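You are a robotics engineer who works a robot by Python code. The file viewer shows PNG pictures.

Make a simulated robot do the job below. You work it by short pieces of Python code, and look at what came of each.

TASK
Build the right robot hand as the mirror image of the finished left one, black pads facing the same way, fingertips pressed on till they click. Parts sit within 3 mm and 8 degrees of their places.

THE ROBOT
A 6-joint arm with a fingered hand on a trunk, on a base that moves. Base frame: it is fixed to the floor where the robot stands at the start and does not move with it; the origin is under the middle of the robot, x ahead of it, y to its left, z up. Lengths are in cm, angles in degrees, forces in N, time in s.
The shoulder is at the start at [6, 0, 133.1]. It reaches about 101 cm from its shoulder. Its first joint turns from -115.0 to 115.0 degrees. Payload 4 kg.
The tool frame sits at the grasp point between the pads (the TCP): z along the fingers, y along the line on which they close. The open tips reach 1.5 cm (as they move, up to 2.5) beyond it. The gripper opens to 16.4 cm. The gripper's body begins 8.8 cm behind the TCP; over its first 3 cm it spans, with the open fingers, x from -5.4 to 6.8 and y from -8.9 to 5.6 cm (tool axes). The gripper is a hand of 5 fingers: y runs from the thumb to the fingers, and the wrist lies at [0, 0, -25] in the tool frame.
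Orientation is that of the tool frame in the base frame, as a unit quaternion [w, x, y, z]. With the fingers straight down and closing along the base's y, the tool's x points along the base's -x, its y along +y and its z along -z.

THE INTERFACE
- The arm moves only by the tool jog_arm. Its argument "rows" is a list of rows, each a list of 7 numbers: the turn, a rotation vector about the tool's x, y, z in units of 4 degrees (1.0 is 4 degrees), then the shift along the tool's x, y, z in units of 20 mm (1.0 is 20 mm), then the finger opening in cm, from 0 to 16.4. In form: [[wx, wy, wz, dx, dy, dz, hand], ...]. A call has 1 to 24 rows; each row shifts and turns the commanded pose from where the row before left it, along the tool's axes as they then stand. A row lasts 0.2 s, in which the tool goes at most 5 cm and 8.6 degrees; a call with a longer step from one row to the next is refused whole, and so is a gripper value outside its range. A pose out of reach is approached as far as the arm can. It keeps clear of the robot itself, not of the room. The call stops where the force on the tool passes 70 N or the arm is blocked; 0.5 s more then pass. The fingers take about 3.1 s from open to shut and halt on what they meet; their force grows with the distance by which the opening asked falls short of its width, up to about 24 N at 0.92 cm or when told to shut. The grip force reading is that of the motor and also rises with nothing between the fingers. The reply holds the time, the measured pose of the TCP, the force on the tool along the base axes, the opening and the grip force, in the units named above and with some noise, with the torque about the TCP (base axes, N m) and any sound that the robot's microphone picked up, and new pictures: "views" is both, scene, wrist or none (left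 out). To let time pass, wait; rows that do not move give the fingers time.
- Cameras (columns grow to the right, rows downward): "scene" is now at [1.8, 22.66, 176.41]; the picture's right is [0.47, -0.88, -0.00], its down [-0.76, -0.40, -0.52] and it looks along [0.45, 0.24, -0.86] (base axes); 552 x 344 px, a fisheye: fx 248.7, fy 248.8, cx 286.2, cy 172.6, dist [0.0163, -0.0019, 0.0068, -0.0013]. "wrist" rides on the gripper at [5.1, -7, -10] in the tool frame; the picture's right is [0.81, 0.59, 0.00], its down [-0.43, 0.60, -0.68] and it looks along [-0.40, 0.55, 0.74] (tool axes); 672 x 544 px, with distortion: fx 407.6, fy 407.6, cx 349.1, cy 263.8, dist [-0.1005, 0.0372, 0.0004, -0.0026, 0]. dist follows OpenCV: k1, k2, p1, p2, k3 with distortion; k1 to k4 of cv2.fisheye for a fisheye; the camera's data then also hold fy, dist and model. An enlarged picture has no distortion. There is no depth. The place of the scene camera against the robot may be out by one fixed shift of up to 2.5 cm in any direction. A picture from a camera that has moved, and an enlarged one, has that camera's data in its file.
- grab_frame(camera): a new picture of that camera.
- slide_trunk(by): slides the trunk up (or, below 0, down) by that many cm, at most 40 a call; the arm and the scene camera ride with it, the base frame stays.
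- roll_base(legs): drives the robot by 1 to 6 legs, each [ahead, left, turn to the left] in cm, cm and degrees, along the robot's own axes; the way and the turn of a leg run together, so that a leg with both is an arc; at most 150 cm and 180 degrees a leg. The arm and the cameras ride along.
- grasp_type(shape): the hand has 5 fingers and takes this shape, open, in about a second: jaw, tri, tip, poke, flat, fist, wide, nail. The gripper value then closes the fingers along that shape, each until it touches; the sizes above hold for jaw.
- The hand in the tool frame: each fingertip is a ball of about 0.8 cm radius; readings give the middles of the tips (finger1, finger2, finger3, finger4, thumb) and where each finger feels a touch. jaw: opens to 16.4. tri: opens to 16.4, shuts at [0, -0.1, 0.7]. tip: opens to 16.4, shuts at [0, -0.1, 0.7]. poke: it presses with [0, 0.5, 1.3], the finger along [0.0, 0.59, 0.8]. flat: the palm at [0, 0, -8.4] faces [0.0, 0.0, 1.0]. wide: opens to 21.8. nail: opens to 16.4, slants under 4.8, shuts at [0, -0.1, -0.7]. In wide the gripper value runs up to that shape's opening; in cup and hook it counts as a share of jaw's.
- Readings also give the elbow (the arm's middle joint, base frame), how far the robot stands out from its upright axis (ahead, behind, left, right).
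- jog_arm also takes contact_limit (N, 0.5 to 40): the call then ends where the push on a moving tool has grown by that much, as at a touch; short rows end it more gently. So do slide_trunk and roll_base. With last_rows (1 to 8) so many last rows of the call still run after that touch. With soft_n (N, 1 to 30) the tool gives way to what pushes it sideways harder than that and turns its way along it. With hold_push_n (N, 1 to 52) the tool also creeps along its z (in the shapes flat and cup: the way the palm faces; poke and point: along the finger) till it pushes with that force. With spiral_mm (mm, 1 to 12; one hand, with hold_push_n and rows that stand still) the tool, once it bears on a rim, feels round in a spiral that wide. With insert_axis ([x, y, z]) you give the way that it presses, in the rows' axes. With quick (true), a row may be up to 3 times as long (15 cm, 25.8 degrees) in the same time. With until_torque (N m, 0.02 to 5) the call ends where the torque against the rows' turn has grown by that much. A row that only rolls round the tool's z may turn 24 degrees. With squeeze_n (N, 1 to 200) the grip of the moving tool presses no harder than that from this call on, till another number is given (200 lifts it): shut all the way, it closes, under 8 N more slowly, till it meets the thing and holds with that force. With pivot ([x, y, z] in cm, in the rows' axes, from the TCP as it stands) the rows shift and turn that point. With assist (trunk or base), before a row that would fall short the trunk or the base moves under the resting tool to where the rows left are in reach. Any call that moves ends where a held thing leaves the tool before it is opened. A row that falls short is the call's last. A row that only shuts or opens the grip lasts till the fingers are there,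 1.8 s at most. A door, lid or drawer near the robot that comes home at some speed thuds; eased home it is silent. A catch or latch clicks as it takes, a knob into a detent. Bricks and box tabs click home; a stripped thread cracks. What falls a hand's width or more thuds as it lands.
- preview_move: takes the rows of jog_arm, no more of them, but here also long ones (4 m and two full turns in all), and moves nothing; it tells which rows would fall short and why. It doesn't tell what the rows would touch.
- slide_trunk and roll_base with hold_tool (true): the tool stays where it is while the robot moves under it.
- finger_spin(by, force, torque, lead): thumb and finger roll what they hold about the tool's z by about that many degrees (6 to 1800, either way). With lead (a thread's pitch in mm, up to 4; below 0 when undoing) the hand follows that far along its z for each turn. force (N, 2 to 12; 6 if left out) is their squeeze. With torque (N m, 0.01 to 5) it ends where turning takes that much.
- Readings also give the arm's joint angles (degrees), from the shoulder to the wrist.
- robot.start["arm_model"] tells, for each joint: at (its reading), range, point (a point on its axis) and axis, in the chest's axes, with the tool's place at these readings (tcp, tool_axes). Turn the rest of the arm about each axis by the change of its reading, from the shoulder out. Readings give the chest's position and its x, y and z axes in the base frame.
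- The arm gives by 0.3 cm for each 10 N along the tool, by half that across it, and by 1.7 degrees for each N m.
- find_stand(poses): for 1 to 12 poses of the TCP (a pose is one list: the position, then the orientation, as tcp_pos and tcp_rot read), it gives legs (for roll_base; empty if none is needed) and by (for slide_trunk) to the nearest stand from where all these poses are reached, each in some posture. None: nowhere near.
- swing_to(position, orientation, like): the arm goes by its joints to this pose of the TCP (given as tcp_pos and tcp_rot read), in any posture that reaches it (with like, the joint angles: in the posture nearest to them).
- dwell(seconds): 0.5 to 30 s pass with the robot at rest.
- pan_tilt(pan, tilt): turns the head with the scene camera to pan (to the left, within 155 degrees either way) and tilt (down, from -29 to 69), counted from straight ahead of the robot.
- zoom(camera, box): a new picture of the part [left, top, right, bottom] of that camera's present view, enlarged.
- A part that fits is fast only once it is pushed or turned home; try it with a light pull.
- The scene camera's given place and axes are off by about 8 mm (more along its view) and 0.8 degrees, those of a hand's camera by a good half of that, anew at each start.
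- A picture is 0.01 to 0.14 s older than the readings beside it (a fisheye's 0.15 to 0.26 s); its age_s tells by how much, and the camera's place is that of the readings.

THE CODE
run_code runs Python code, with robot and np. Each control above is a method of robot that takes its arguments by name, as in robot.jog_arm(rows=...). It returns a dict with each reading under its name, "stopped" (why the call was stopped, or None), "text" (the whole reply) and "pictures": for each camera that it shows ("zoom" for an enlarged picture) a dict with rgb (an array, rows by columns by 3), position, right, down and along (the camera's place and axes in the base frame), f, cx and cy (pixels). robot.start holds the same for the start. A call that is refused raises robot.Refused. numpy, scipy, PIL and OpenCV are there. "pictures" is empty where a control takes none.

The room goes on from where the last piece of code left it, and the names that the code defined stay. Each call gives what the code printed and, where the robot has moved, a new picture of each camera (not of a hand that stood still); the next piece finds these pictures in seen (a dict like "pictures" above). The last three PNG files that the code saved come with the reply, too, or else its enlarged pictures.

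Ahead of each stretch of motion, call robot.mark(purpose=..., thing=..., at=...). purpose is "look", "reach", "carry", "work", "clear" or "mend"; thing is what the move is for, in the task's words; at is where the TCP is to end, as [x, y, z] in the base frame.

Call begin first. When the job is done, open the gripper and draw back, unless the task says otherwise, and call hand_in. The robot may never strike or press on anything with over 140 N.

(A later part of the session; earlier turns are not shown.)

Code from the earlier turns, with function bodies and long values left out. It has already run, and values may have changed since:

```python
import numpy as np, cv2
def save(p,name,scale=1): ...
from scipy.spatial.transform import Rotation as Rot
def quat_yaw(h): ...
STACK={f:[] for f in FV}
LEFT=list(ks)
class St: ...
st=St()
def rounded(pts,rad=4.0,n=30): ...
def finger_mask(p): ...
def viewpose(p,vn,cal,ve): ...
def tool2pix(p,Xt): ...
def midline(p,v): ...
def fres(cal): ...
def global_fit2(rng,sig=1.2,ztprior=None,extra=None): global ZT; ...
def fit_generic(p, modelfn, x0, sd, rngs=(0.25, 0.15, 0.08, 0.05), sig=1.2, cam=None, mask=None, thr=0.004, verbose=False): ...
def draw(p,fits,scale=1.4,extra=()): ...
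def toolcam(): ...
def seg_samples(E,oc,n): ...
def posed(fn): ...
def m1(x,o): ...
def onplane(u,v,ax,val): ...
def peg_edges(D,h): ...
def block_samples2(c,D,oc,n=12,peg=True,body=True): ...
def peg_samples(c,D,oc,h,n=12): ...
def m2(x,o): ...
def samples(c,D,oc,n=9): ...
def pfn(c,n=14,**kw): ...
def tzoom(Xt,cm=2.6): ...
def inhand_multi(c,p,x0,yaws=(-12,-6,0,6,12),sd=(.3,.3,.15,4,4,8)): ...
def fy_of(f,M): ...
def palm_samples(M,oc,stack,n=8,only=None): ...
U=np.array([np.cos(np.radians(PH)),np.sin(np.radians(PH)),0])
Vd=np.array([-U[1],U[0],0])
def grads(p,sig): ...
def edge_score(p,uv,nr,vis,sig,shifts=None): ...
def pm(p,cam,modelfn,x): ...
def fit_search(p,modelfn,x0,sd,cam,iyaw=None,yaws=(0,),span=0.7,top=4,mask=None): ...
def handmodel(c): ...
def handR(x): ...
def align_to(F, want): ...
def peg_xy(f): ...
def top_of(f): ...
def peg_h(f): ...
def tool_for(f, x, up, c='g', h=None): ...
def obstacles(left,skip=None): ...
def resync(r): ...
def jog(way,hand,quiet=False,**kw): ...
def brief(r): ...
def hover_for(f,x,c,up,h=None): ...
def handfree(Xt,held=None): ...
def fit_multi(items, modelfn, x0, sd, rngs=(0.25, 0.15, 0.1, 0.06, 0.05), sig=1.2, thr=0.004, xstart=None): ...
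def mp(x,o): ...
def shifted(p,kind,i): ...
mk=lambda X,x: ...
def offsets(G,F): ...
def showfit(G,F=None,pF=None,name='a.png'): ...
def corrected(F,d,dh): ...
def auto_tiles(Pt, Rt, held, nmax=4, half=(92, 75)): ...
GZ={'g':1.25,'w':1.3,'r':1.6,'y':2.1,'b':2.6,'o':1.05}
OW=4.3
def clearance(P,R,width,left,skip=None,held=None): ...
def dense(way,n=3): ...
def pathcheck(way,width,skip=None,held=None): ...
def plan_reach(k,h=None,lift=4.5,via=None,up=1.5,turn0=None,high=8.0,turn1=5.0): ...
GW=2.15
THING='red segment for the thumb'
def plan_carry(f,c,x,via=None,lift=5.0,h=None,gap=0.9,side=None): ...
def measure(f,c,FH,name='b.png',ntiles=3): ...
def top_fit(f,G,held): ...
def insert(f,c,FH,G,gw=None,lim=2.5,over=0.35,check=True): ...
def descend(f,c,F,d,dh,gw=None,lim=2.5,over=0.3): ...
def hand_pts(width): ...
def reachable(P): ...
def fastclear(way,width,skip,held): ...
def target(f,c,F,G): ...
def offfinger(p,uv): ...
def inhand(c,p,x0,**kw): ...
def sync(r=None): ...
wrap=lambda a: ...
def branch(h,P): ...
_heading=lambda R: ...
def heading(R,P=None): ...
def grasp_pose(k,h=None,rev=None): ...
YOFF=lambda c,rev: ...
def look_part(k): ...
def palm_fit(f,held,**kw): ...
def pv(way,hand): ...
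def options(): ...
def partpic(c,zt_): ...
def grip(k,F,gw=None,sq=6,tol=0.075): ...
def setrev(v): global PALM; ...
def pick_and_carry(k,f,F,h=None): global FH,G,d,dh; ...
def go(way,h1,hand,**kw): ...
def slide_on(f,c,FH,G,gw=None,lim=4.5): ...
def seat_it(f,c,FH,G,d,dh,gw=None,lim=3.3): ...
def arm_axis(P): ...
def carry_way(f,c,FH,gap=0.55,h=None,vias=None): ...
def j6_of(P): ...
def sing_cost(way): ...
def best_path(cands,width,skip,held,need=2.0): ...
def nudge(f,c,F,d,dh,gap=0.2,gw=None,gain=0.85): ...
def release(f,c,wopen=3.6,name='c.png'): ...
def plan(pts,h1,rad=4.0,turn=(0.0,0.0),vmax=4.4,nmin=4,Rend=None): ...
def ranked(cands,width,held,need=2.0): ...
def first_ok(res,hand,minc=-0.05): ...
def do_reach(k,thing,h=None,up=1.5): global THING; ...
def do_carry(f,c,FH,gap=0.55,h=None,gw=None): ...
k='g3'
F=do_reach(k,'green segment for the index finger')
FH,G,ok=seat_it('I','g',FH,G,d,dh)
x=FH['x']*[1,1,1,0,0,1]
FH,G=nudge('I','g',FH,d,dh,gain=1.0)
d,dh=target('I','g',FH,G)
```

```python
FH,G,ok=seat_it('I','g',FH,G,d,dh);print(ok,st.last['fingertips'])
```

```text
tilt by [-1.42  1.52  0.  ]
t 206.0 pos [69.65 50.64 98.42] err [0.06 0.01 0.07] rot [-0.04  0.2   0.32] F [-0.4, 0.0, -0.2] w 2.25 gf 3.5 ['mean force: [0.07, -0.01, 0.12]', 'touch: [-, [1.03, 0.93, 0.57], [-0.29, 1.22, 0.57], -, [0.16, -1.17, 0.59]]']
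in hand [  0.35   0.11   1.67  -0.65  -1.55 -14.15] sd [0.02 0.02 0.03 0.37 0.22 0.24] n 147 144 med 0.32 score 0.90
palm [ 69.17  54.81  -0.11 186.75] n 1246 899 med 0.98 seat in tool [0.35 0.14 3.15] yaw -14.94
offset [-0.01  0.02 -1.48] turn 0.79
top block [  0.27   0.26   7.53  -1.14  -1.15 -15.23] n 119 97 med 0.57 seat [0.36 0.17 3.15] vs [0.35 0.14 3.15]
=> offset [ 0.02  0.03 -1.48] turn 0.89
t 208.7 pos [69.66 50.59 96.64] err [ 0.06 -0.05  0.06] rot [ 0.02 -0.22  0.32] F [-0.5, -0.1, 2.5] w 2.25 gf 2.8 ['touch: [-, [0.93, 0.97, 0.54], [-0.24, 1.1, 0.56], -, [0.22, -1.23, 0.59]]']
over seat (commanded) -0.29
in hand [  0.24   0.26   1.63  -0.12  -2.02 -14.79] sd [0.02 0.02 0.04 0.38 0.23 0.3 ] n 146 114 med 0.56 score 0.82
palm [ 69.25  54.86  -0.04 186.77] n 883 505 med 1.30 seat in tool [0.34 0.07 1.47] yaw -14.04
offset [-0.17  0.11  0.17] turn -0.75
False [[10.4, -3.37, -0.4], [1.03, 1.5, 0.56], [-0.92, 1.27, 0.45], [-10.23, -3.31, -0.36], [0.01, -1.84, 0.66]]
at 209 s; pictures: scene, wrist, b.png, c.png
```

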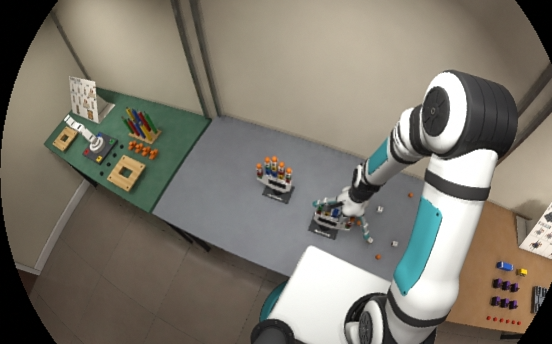

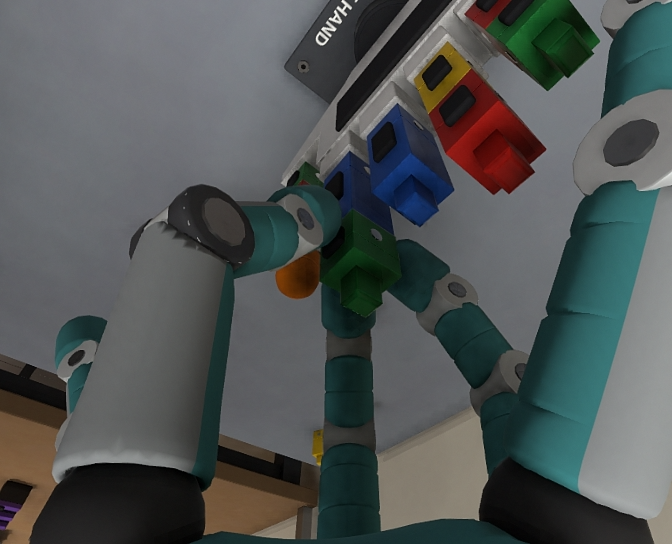

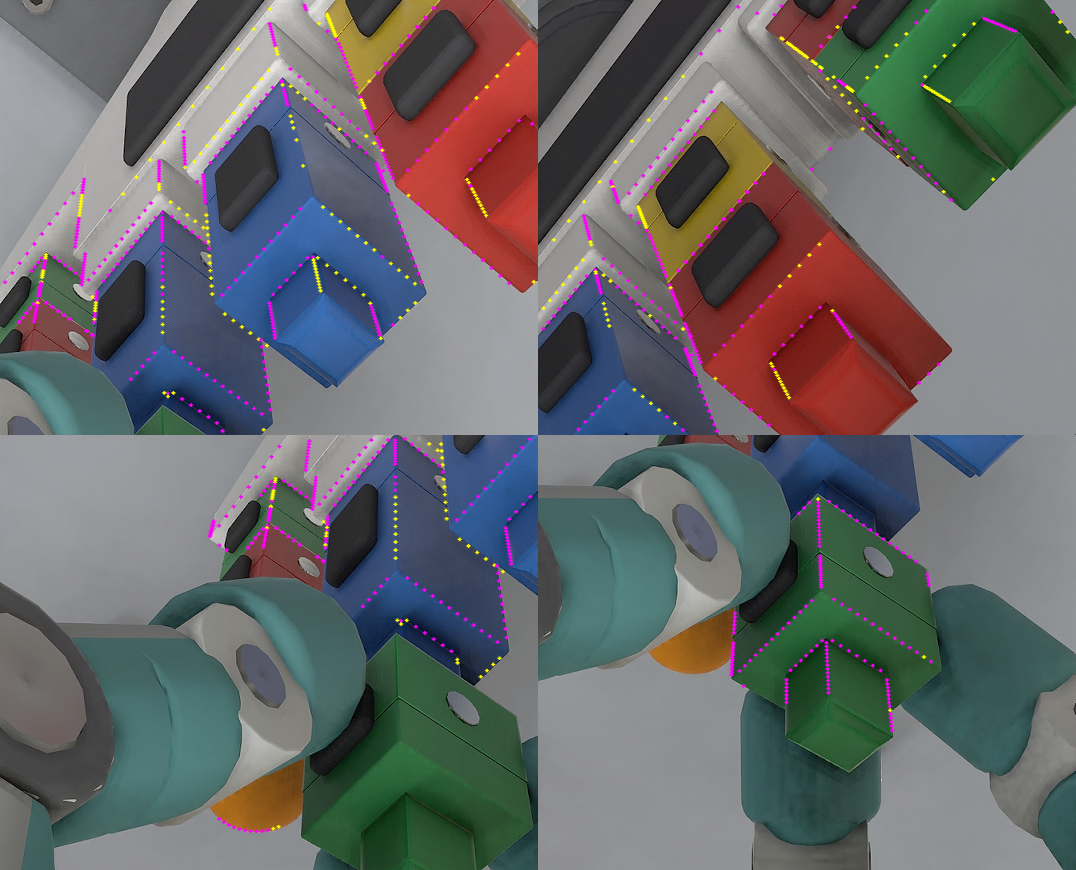

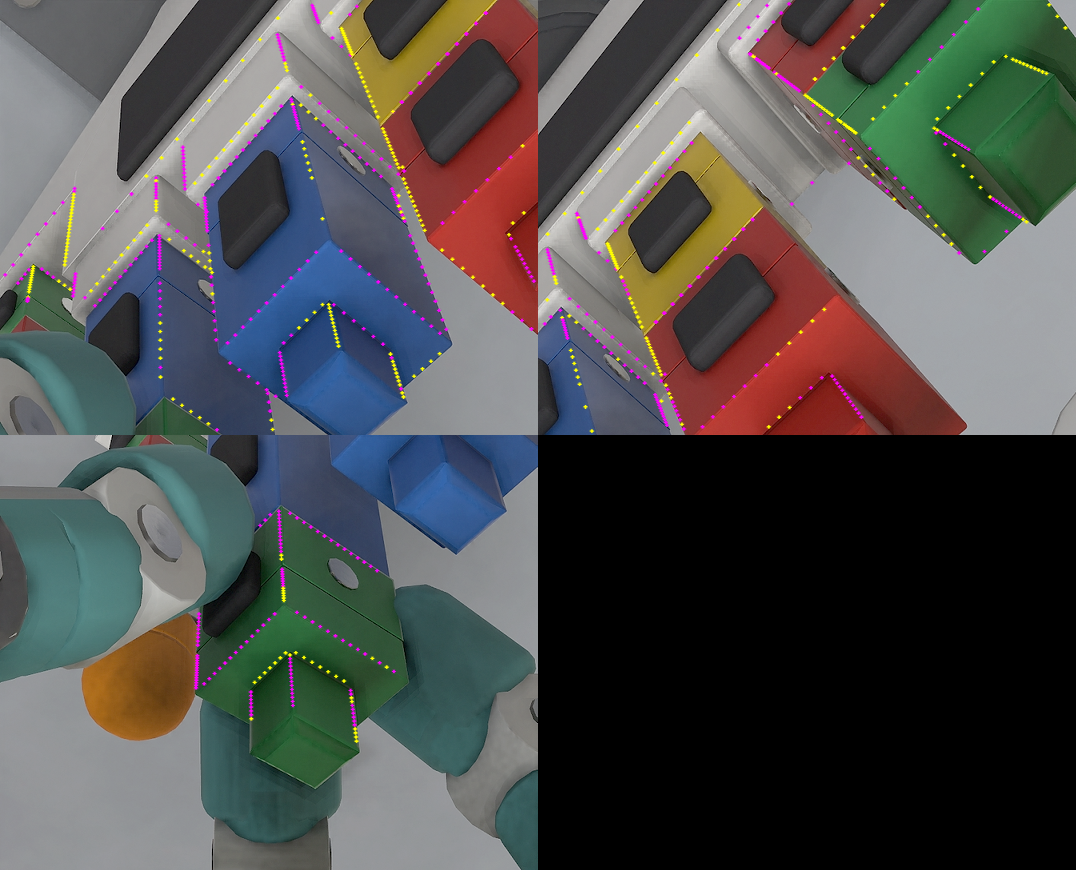

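```python
release('I','g',wopen=3.6)
_nudge=nudge
def nudge(f,c,F,d,dh,gap=0.13,gw=None,gain=0.85): return _nudge(f,c,F,d,dh,gap,gw,gain)
_descend=descend
def descend(f,c,F,d,dh,**kw):
    n=np.linalg.norm(d[:2]);d=d.copy();d[:2]*=np.clip((n-0.02)/max(n,1e-6),0,1)
    return _descend(f,c,F,d,dh,**kw)
GZ['w']=1.3
setrev(0);k='w3';F=do_reach(k,'white segment for the index finger');print(st.last['joint angles'])
if F is not None: print(pick_and_carry(k,'I',F))
```

```text
t 210.2 pos [69.74 50.64 96.46] err [ 0.14  0.   -0.12] rot [ 0.02 -0.22  0.32] F [-0.9, 0.8, 0.2] w 3.42 gf 0.2 ['mean force: [-0.17, -0.22, 0.73]']
in hand [  0.32  -0.02   1.32  -2.24  -2.09 -15.16] sd [0.02 0.02 0.03 0.32 0.25 0.28] n 170 158 med 0.45 score 0.83
released: seat minus mouth [ 0.   -0.01 -0.09] -1.1773143630351335
17 rows, heading 75.0 len 35 bad 0.00 [0.5 1.8 3.2 3.6 4.4 4.4 4.  3.5 3.1 2.7 2.3 2.7 3.6 2.9 1.2 0.5 0.5] at grasp (2.22, 'o4')
t 213.8 pos [71.14 35.17 81.48] err [-0.22  0.02  0.14] rot [-0.08  0.24  0.3 ] F [0.5, 0.4, -0.3] w 4.13 gf 0.0 []
in hand [-0.15  0.03  3.51 -0.13 -0.25 -0.35] sd [0.01 0.02 0.03 0.21 0.19 0.23] n 189 174 med 0.66 score 0.91
[-0.3, 60.4, 0.0, 122.3, 0.2, -2.6, -75.4]
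in hand [ 0.04 -0.01  1.95 -0.15 -0.16 -0.18] sd [0.01 0.02 0.03 0.22 0.19 0.23] n 179 167 med 0.61 score 0.87
t 216.4 pos [71.35 35.18 79.95] err [-0.17  0.03  0.17] rot [-0.08  0.24 -0.04] F [-0.1, -1.0, -0.1] w 2.48 gf 5.9 ['mean force: [-0.06, 0.04, -0.05]', 'touch: [-, [0.91, 1.06, 0.64], [-0.87, 1.0, 0.64], -, [-0.05, -1.37, 0.63]]']
[[10.24, -3.32, -0.17], [1.05, 1.6, 0.58], [-1.05, 1.57, 0.46], [-10.23, -3.35, -0.21], [0.02, -1.97, 0.66]]
in hand [-0.02  0.07  1.87 -1.35 -0.61 -0.43] sd [0.02 0.02 0.04 0.42 0.26 0.28] n 143 129 med 0.37 score 0.72
15 rows, heading 6.4 len 36 bad 0.00 [3.5 4.8 5.2 6.3 4.4 2.4 2.6 2.8 3.8 4.2 3.1 1.6 0.5 0.5 0.5] seated (1.39, 'pM') (1.53, 'pM')
t 219.8 pos [ 69.57  51.01 100.86] err [-0.08  0.17 -0.07] rot [ 0.25 -0.07  0.07] F [-1.0, 0.1, -0.4] w 2.48 gf 5.8 ['mean force: [0.14, 0.33, -0.01]', 'touch: [-, [0.99, 1.03, 0.55], [-0.87, 0.96, 0.61], -, [-0.02, -1.18, 0.63]]']
in hand [-0.03  0.1   1.87 -1.21 -0.52 -0.91] sd [0.02 0.02 0.03 0.43 0.26 0.32] n 143 125 med 0.71 score 0.73
palm [ 69.16  55.07   0.03 186.77] n 2046 1469 med 1.01 seat in tool [-0.14  0.26  3.58] yaw -0.33
offset [ 0.17 -0.09 -1.71] turn -0.58
top block [-0.17  0.32  5.7  -0.71 -0.57 -0.4 ] n 102 94 med 0.44 seat [-0.15  0.3   3.6 ] vs [-0.14  0.26  3.58]
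=> offset [ 0.2  -0.09 -1.73] turn -0.56
True
at 220 s; pictures: scene, wrist, c.png, a.png, b.png
```

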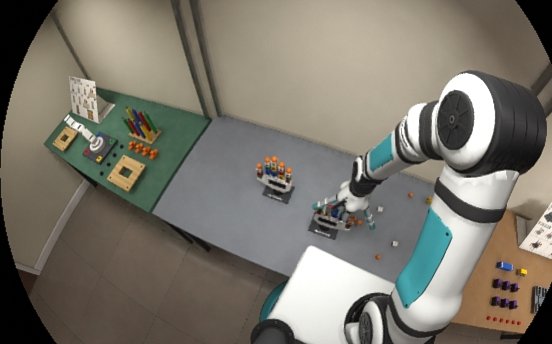

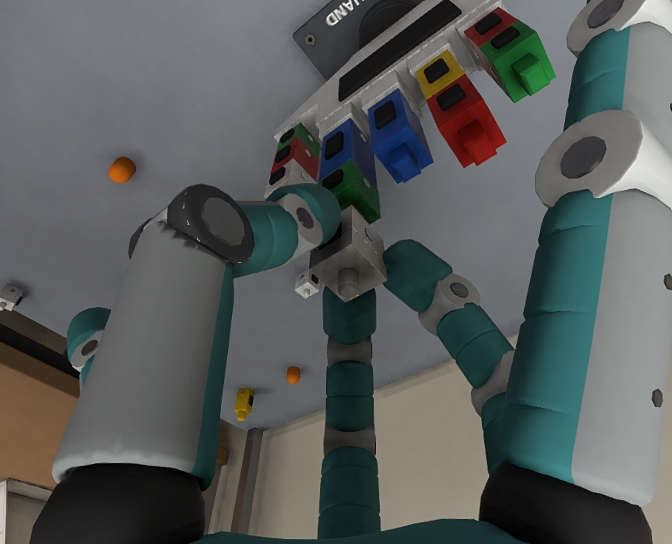

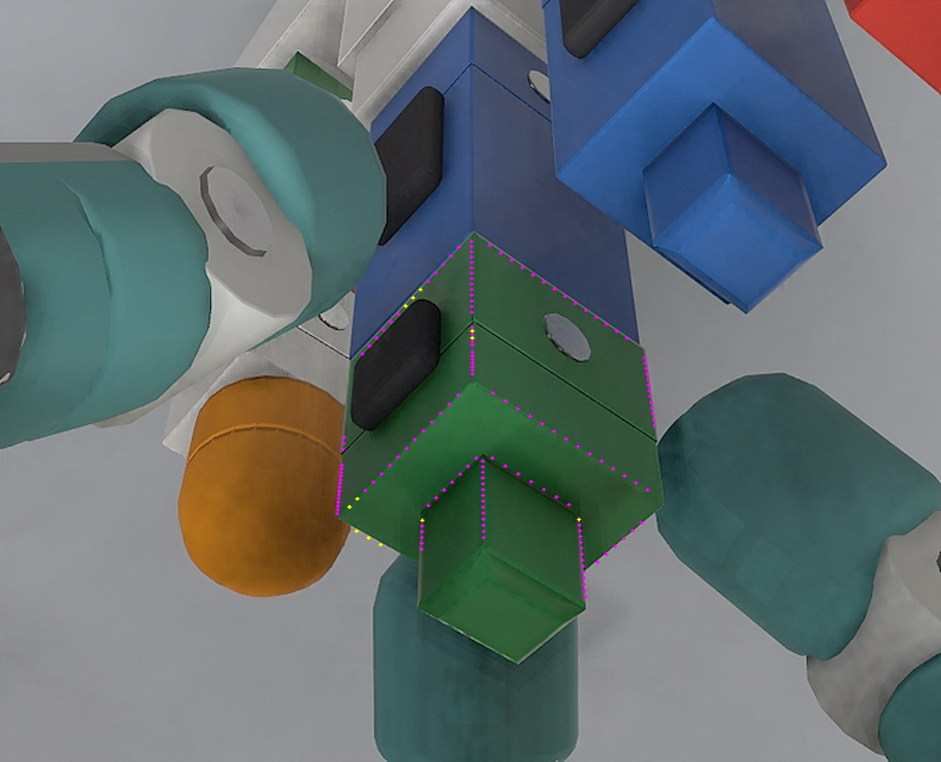

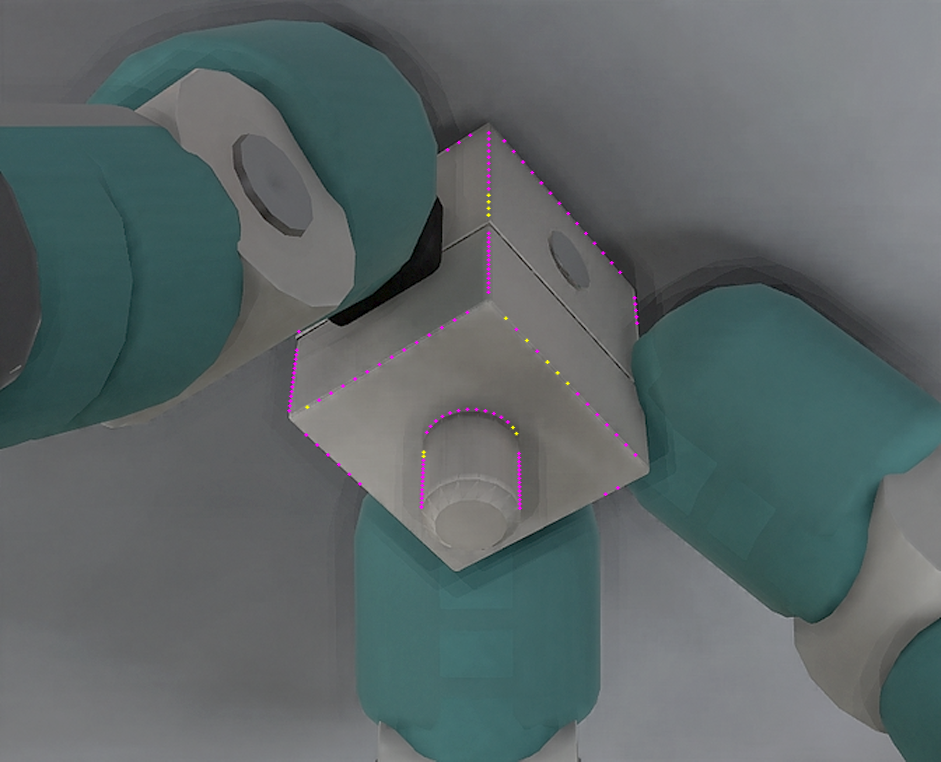

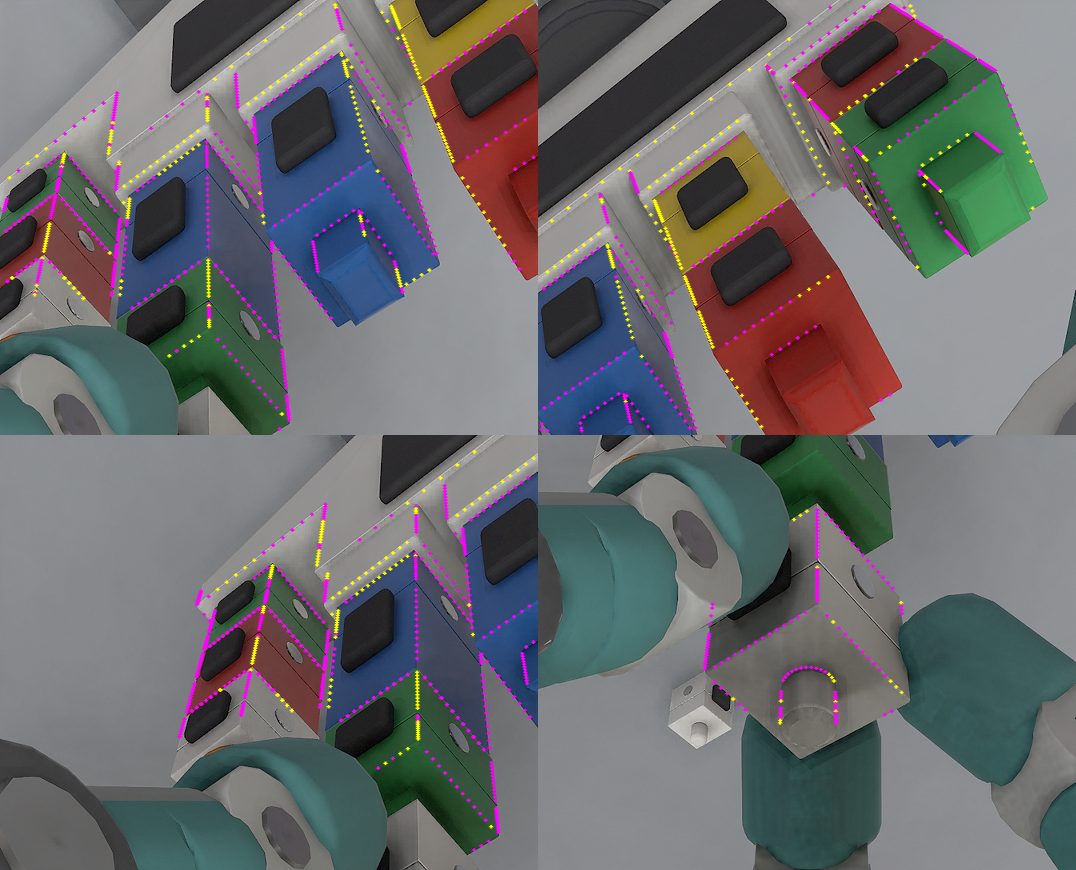

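```python
FH,G,ok=seat_it('I','w',FH,G,d,dh)
print(ok)
if ok: release('I','w',wopen=3.6)
```

```text
t 220.6 pos [ 69.64  50.92 100.47] err [-0.18  0.15 -0.06] rot [ 0.25 -0.07  0.23] F [0.0, -0.5, -0.6] w 2.48 gf 6.0 ['mean force: [0.02, 0.33, -0.28]', 'touch: [-, [0.89, 1.03, 0.52], [-0.89, 0.97, 0.6], -, [0.05, -1.17, 0.6]]']
in hand [-0.03  0.1   1.87 -1.13 -0.51 -0.86] sd [0.02 0.02 0.03 0.43 0.27 0.32] n 143 122 med 0.72 score 0.75
palm [ 69.14  54.87  -0.05 186.68] n 1917 1343 med 1.03 seat in tool [-0.06  0.07  3.19] yaw -0.32
offset [-0.04 -0.03 -1.31] turn -0.54
top block [-0.09  0.12  5.3  -0.68 -0.58 -0.33] n 102 86 med 0.43 seat [-0.06  0.09  3.2 ] vs [-0.06  0.07  3.19]
=> offset [-0.01 -0.03 -1.32] turn -0.54
t 223.5 pos [69.71 50.87 99.2 ] err [-0.13  0.11  0.15] rot [ 0.25 -0.07  0.23] F [-0.7, 0.6, 1.2] w 2.5 gf 5.6 ['touch: [-, [0.85, 1.0, 0.59], [-0.96, 1.02, 0.47], -, [0.02, -1.22, 0.52]]', "stopped in row 11: the force on the tool changed by as much as was asked; the commanded pose now lies on the row's line, as far along as the tool got"]
over seat (commanded) -0.16
in hand [-0.01  0.12  1.85 -0.86  0.44 -1.34] sd [0.02 0.02 0.03 0.41 0.26 0.31] n 145 126 med 0.58 score 0.75
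palm [ 69.28  54.95   0.05 186.75] n 1160 760 med 1.03 seat in tool [0.1  0.04 1.86] yaw -0.39
offset [-0.09  0.1  -0.01] turn -0.95
True
t 225.0 pos [69.7  50.85 99.17] err [-0.14  0.09  0.12] rot [0.16 0.01 0.23] F [0.2, -0.4, -0.8] w 3.71 gf 0.0 ['mean force: [0.01, 0.12, 0.56]']
in hand [ 0.09  0.05  1.78  0.23  0.14 -0.66] sd [0.01 0.02 0.03 0.35 0.3  0.26] n 194 167 med 0.36 score 0.84
released: seat minus mouth [ 0.    0.03 -0.02] -0.274607612705584
at 225 s; pictures: scene, wrist, b.png, c.png
```

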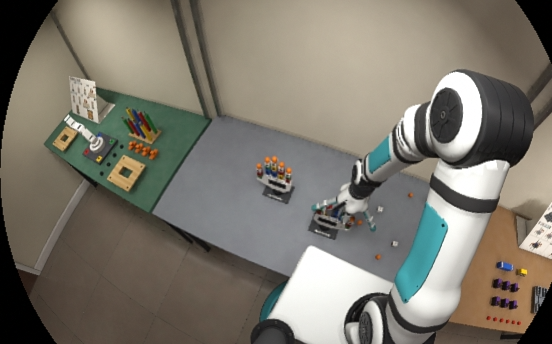

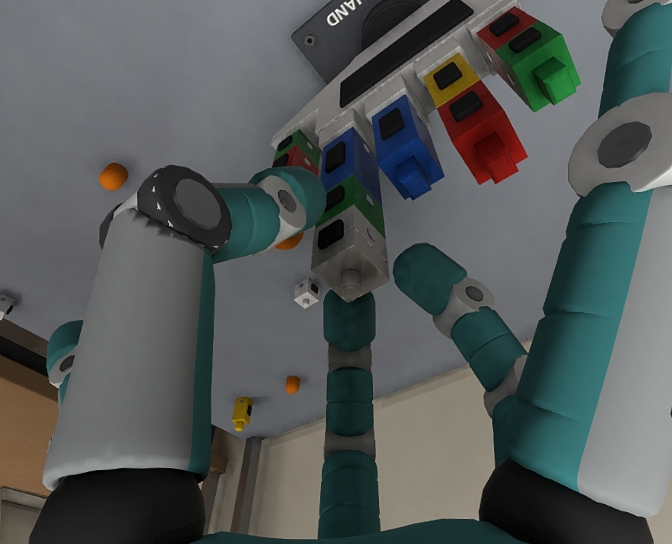

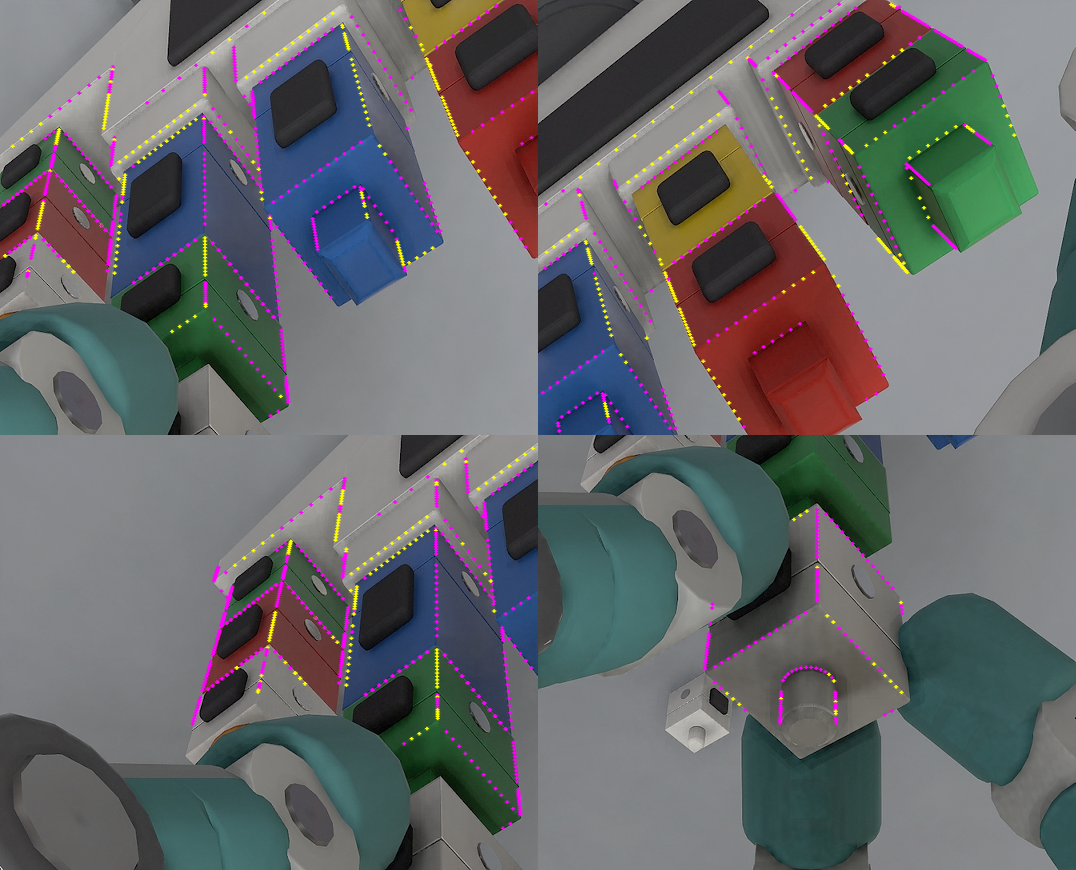

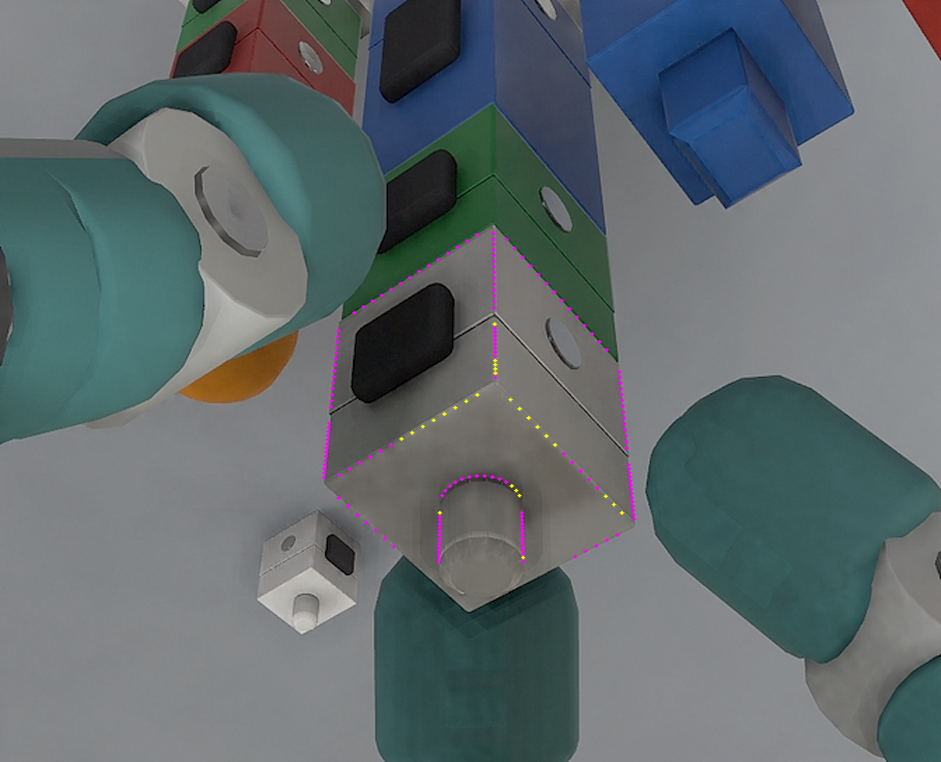

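```python
print(STACK); print({k:v for k,v in LEFT.items()} if isinstance(LEFT,dict) else LEFT)
setrev(1); k='y1'; F=do_reach(k,'yellow segment for the middle finger')
print(F)
```

```text
[278.72, 365.83],
       [278.5 , 370.14],
       [278.27, 374.48],
       [278.05, 378.85],
       [277.82, 383.25],
       [277.59, 387.69],
       [277.36, 392.16],
       [277.13, 396.66],
       [276.9 , 401.2 ],
       [276.66, 405.77],
       [337.75, 314.93],
       [337.75, 319.09],
       [337.75, 323.27],
       [337.74, 327.49],
       [337.74, 331.74],
       [337.73, 336.02],
       [337.73, 340.33],
       [337.72, 344.68],
       [337.72, 349.06],
       [337.71, 353.47],
       [337.71, 357.91],
       [337.7 , 362.39],
       [337.7 , 366.91],
       [337.69, 371.46],
       [335.26, 402.54],
       [335.25, 406.76],
       [335.23, 411.01],
       [335.22, 415.28],
       [335.21, 419.59],
       [335.19, 423.93],
       [335.18, 428.3 ],
       [335.17, 432.7 ],
       [335.15, 437.13],
       [335.14, 441.59],
       [335.13, 446.08],
       [335.11, 450.61],
       [335.1 , 455.17],
       [335.08, 459.76],
       [392.49, 371.02],
       [392.69, 375.22],
       [392.88, 379.45],
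       [393.07, 383.71],
       [393.27, 388.  ],
       [393.46, 392.32],
       [393.66, 396.68],
       [393.86, 401.06],
       [394.06, 405.48],
       [394.26, 409.92],
       [394.46, 414.41],
       [394.67, 418.92],
       [394.88, 423.47],
       [395.08, 428.05],
       [340.86, 392.66],
       [348.34, 388.53],
       [355.86, 384.37],
       [363.42, 380.18],
       [371.03, 375.97],
       [378.69, 371.73],
       [386.38, 367.47],
       [285.6 , 338.86],
       [293.19, 334.4 ],
       [300.83, 329.92],
       [308.52, 325.41],
       [316.25, 320.87],
       [324.03, 316.3 ],
       [331.86, 311.71],
       [343.39, 314.04],
       [350.83, 321.7 ],
       [358.2 , 329.28],
       [365.49, 336.78],
       [372.71, 344.21],
       [379.85, 351.57],
       [386.93, 358.85],
       [285.66, 347.72],
       [293.22, 355.04],
       [300.71, 362.29],
       [308.12, 369.46],
       [315.46, 376.57],
       [322.73, 383.6 ],
       [329.93, 390.57]]), 'ok': array([False, False, False, False, False, False, False, False, False, False, False, False, False, False,  True,  True,  True,  True,  True,  True,  True,
        True,  True,  True,  True,  True,  True,  True, False,  True,  True,  True,  True,  True,  True,  True,  True,  True,  True,  True,  True,  True,
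       False, False, False, False, False, False, False, False, False, False, False, False, False, False, False, False, False, False, False, False, False,
       False, False, False, False, False, False, False,  True,  True,  True,  True,  True,  True,  True,  True,  True,  True,  True,  True,  True,  True,
       False, False, False, False, False, False, False, False, False, False, False, False, False, False,  True,  True,  True,  True,  True,  True,  True,
        True,  True,  True,  True,  True,  True,  True,  True,  True,  True,  True,  True,  True,  True, False, False, False, False, False, False, False,
        True,  True,  True,  True,  True,  True,  True,  True,  True,  True,  True,  True,  True,  True,  True,  True,  True,  True,  True,  True,  True,
        True,  True,  True,  True,  True,  True,  True, False, False, False, False, False, False, False, False,  True,  True,  True,  True,  True,  True,
       False,  True,  True,  True,  True,  True,  True,  True,  True,  True,  True,  True,  True,  True,  True,  True,  True,  True,  True,  True,  True,
        True,  True,  True,  True,  True,  True,  True, False, False, False, False, False, False, False, False, False, False, False, False, False, False,
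        True,  True,  True,  True,  True,  True,  True,  True,  True,  True,  True,  True,  True,  True,  True,  True,  True,  True,  True,  True,  True,
        True,  True,  True,  True,  True,  True,  True,  True,  True,  True,  True,  True,  True,  True,  True,  True,  True,  True,  True,  True,  True,
       False, False, False, False, False, False, False, False, False, False, False, False, False, False,  True,  True,  True,  True,  True,  True,  True,
        True,  True,  True,  True,  True,  True,  True, False, False, False, False, False, False, False,  True,  True,  True,  True,  True,  True,  True,
        True,  True,  True,  True,  True,  True,  True, False, False, False, False, False, False, False]), 'vis': array([False, False, False, False, False, False, False, False, False, False, False, False, False, False,  True,  True,  True,  True,  True,  True,  True,
        True,  True,  True,  True,  True,  True,  True,  True,  True,  True,  True,  True,  True,  True,  True,  True,  True,  True,  True,  True,  True,
       False, False, False, False, False, False, False, False, False, False, False, False, False, False,  True,  True,  True,  True,  True,  True,  True,
        True,  True,  True,  True,  True,  True,  True,  True,  True,  True,  True,  True,  True,  True,  True,  True,  True,  True,  True,  True,  True,
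       False, False, False, False, False, False, False, False, False, False, False, False, False, False,  True,  True,  True,  True,  True,  True,  True,
        True,  True,  True,  True,  True,  True,  True,  True,  True,  True,  True,  True,  True,  True, False, False, False, False, False, False, False,
        True,  True,  True,  True,  True,  True,  True,  True,  True,  True,  True,  True,  True,  True,  True,  True,  True,  True,  True,  True,  True,
        True,  True,  True,  True,  True,  True,  True, False, False, False, False, False, False, False, False,  True,  True,  True,  True,  True,  True,
        True,  True,  True,  True,  True,  True,  True,  True,  True,  True,  True,  True,  True,  True,  True,  True,  True,  True,  True,  True,  True,
        True,  True,  True,  True,  True,  True,  True, False, False, False, False, False, False, False, False, False, False, False, False, False, False,
        True,  True,  True,  True,  True,  True,  True,  True,  True,  True,  True,  True,  True,  True,  True,  True,  True,  True,  True,  True,  True,
        True,  True,  True,  True,  True,  True,  True,  True,  True,  True,  True,  True,  True,  True,  True,  True,  True,  True,  True,  True,  True,
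       False, False, False, False, False, False, False, False, False, False, False, False, False, False,  True,  True,  True,  True,  True,  True,  True,
        True,  True,  True,  True,  True,  True,  True, False, False, False, False, False, False, False,  True,  True,  True,  True,  True,  True,  True,
        True,  True,  True,  True,  True,  True,  True, False, False, False, False, False, False, False]), 'res': array([-0.92, -0.85, -0.78, -0.9 , -0.89, -0.72, -0.83, -0.84, -0.56, -0.76, -0.54, -0.68, -0.58, -0.52,  0.64,  0.5 ,  0.4 ,  0.3 ,  0.37,  0.34,  0.35,
        0.44,  0.25,  0.08,  0.11,  0.12,  0.03,  2.02,  1.15,  0.09,  0.16,  0.45,  0.5 ,  0.02, -0.12, -0.04,  0.01, -0.09, -0.16, -0.21, -0.33, -0.21,
        0.3 ,  0.52,  0.54,  0.59,  0.61,  0.66,  0.68,  0.65,  0.72,  0.66,  0.68,  0.71,  0.67, -0.5 , -0.29, -0.34, -0.3 , -0.25, -0.24,  0.01, -0.17,
        0.03,  0.02,  0.17,  0.24,  0.42,  0.15,  0.27,  0.43,  0.27,  0.37,  0.37,  0.5 ,  0.6 ,  0.39,  0.02, -0.68,  0.26, -0.3 ,  0.42, -0.51, -0.  ,
        0.17,  0.73,  0.28,  1.  ,  0.88,  1.26, -0.07, -0.12, -0.26, -0.34, -0.21, -0.29, -0.03, -0.09,  0.08,  0.11,  0.18,  0.26,  0.34,  0.34,  0.31,
        0.3 ,  0.27,  0.27,  0.35, -0.03,  0.41,  0.41,  0.08,  0.05, -0.83,  0.11,  0.19,  0.28,  0.84,  0.66,  0.89,  0.71,  0.6 , -0.38, -0.38, -0.43,
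       -0.42, -0.44, -0.44, -0.42, -0.4 , -0.35, -0.42, -0.42, -0.37, -0.36, -0.44,  1.16, -1.73, -1.57, -1.58, -1.72, -1.81, -1.79, -1.67, -1.64, -1.71,
        1.13, -0.29, -0.36, -0.36, -0.08, -0.17, -0.17, -0.18, -0.07, -0.07, -0.16, -0.16, -0.13, -0.04, -0.04, -0.08, -0.07, -0.06,  1.18,  1.24,  1.12,
        1.11,  1.1 ,  1.09,  1.01,  0.78,  1.01,  1.03,  1.  ,  0.89,  0.76, -0.91, -0.07, -0.09, -0.27,  0.45,  0.53,  0.65, -0.38, -0.45, -0.48, -0.4 ,
       -0.32, -0.34, -0.26, -0.41]), 'score': 0.938054867492509}
at 229 s; pictures: scene, wrist, a.png
```

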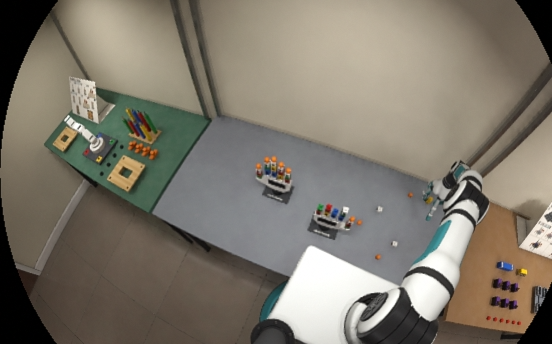

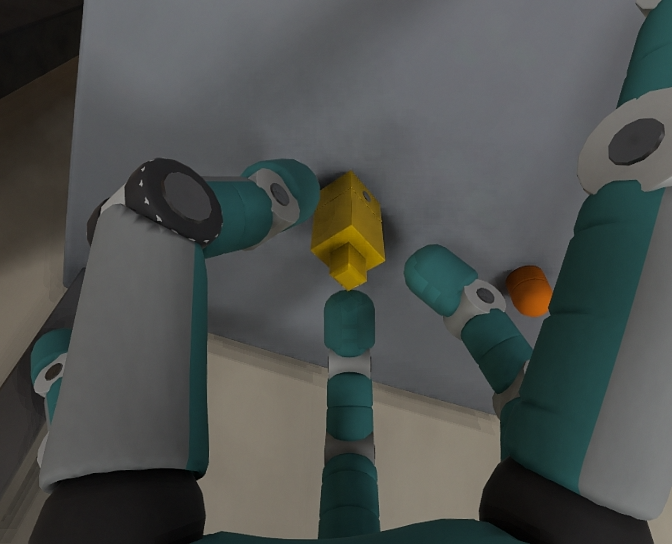

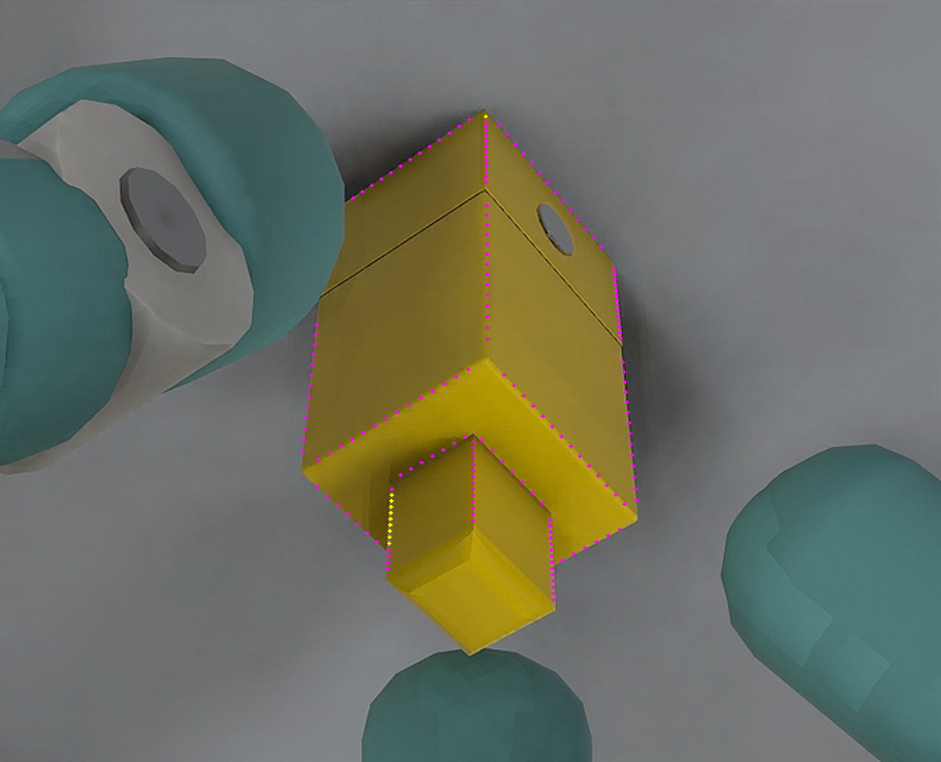

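```python
print(pick_and_carry(k,'M',F))
```

```text
in hand [-0.08 -0.17  2.88 -0.1  -0.16  0.05] sd [0.02 0.02 0.03 0.18 0.15 0.26] n 175 171 med 0.36 score 0.95
t 232.5 pos [102.55  13.65  80.79] err [ 0.02  0.01 -0.  ] rot [-0.02 -0.11 -0.03] F [-0.3, 0.0, 0.0] w 2.2 gf 4.5 ['mean force: [-0.9, 0.42, 0.11]', 'touch: [-, [0.87, 0.82, 0.65], [-0.7, 0.91, 0.64], -, [0.01, -1.17, 0.54]]']
[[9.65, -3.23, 0.12], [1.11, 1.35, 0.54], [-1.03, 1.41, 0.63], [-9.63, -3.09, 0.09], [0.0, -1.88, 0.62]]
in hand [ 0.   -0.14  2.82 -1.35  1.58 -1.67] sd [0.02 0.03 0.04 0.26 0.2  0.29] n 153 141 med 0.33 score 0.85
21 rows, heading 185.2 len 65 bad 0.00 [5.7 6.8 6.5 6.4 9.  9.  9.  9.  9.  9.  9.  8.  5.8 3.9 2.5 3.3 1.7 0.7 0.2 0.2 0.2] seated (0.17, 'fI') (0.46, 'fI')
t 237.6 pos [ 68.83  53.93 100.11] err [-0.06  0.17 -0.11] rot [-0.01  0.16 -0.23] F [0.2, -1.4, 0.1] w 2.16 gf 4.7 ['mean force: [0.04, -0.16, -0.47]', 'touch: [-, [0.7, 0.86, 0.62], [-0.77, 0.91, 0.66], -, [0.02, -1.25, 0.58]]']
in hand [-0.04 -0.2   2.81 -0.26  0.02 -1.68] sd [0.01 0.02 0.03 0.25 0.2  0.3 ] n 162 146 med 0.51 score 0.80
palm [ 68.93  55.12   0.1  186.67] n 1634 1111 med 1.04 seat in tool [ 0.19 -0.38  4.44] yaw -1.80
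offset [ 0.2  -0.22 -1.63] turn 0.12
top block [ 0.16 -0.4   8.81 -0.08 -0.24 -1.17] n 153 137 med 0.48 seat [ 0.18 -0.4   4.43] vs [ 0.19 -0.38  4.44]
=> offset [ 0.22 -0.2  -1.62] turn -0.10
True
at 238 s; pictures: scene, wrist, a.png, b.png
```

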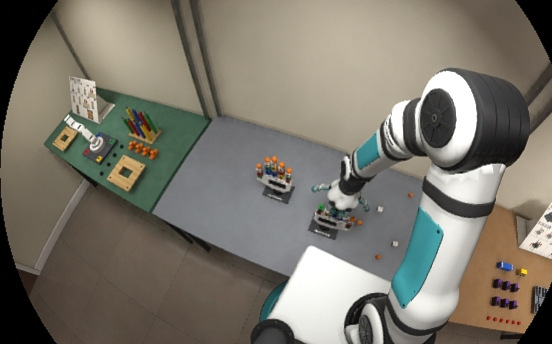

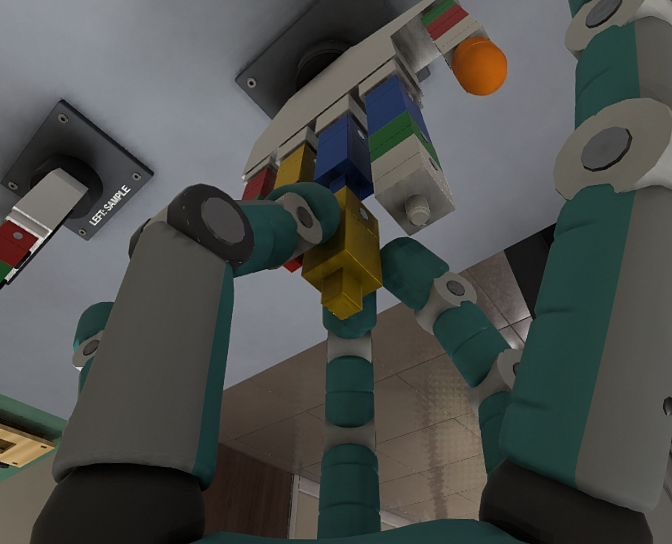

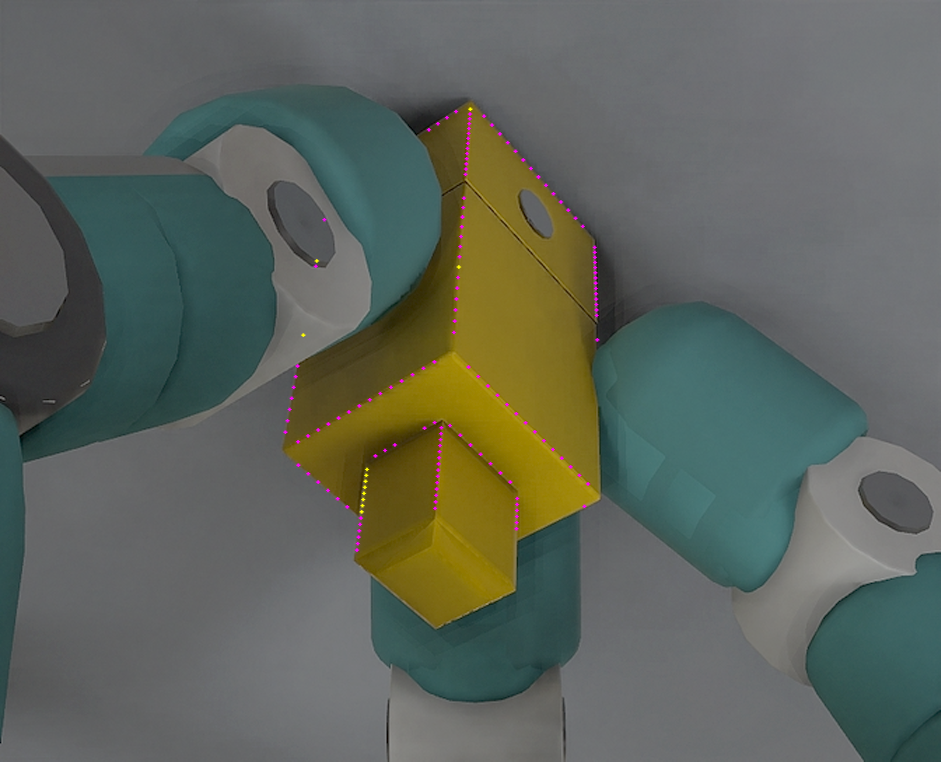

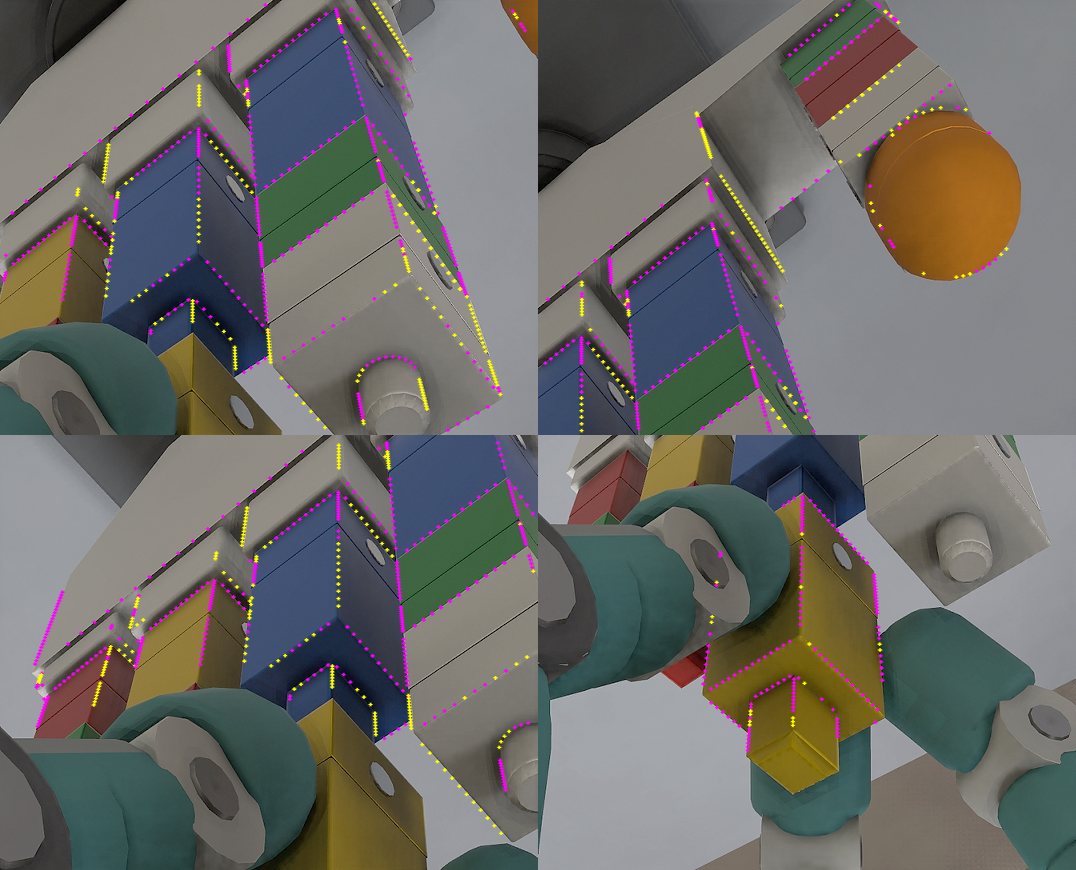

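```python
FH,G,ok=seat_it('M','y',FH,G,d,dh)
print(ok)
if ok: release('M','y',wopen=3.5)
```

```text
t 238.2 pos [69.05 53.67 99.88] err [-0.03  0.09 -0.05] rot [-0.01  0.16 -0.23] F [-0.3, -0.4, 0.0] w 2.16 gf 3.9 ['mean force: [0.39, -0.58, -0.28]', 'touch: [-, [0.73, 0.86, 0.62], [-0.72, 0.89, 0.57], -, [-0.03, -1.17, 0.54]]']
in hand [-0.04 -0.21  2.79 -0.27 -0.09 -1.57] sd [0.01 0.02 0.03 0.25 0.19 0.3 ] n 159 137 med 0.41 score 0.81
palm [ 68.9   55.03   0.09 186.52] n 1505 1072 med 0.90 seat in tool [-0.09 -0.25  4.21] yaw -1.60
offset [ 0.04  0.06 -1.42] turn 0.03
top block [-0.13 -0.27  8.59 -0.02 -0.17 -0.88] n 113 98 med 0.52 seat [-0.11 -0.28  4.21] vs [-0.09 -0.25  4.21]
=> offset [ 0.06  0.08 -1.41] turn -0.22
t 241.1 pos [69.1  53.72 98.48] err [-0.    0.09  0.13] rot [-0.01  0.16 -0.23] F [-0.5, -0.2, 1.0] w 2.15 gf 5.1 ['touch: [-, [0.8, 0.82, 0.58], [-0.69, 0.84, 0.61], -, [0.06, -1.27, 0.59]]', "stopped in row 11: the force on the tool changed by as much as was asked; the commanded pose now lies on the row's line, as far along as the tool got"]
over seat (commanded) -0.16
in hand [-0.02 -0.21  2.76 -0.17  0.01 -1.87] sd [0.02 0.02 0.03 0.28 0.2  0.36] n 148 118 med 0.51 score 0.71
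palm [ 68.91  54.99   0.   186.49] n 895 672 med 0.83 seat in tool [-0.04 -0.11  2.84] yaw -1.51
offset [-0.1   0.01 -0.08] turn -0.35
True
t 242.6 pos [69.07 53.64 98.42] err [-0.03  0.01  0.07] rot [-0.01  0.16 -0.23] F [-0.5, -0.3, -0.9] w 3.53 gf 0.1 ['mean force: [0.05, -0.03, 0.75]']
in hand [-0.07 -0.2   2.74  0.1  -0.46 -0.94] sd [0.02 0.02 0.04 0.27 0.22 0.33] n 162 133 med 0.63 score 0.75
released: seat minus mouth [-0.08  0.03 -0.08] 0.5818571041535401
at 243 s; pictures: scene, wrist, b.png, c.png
```

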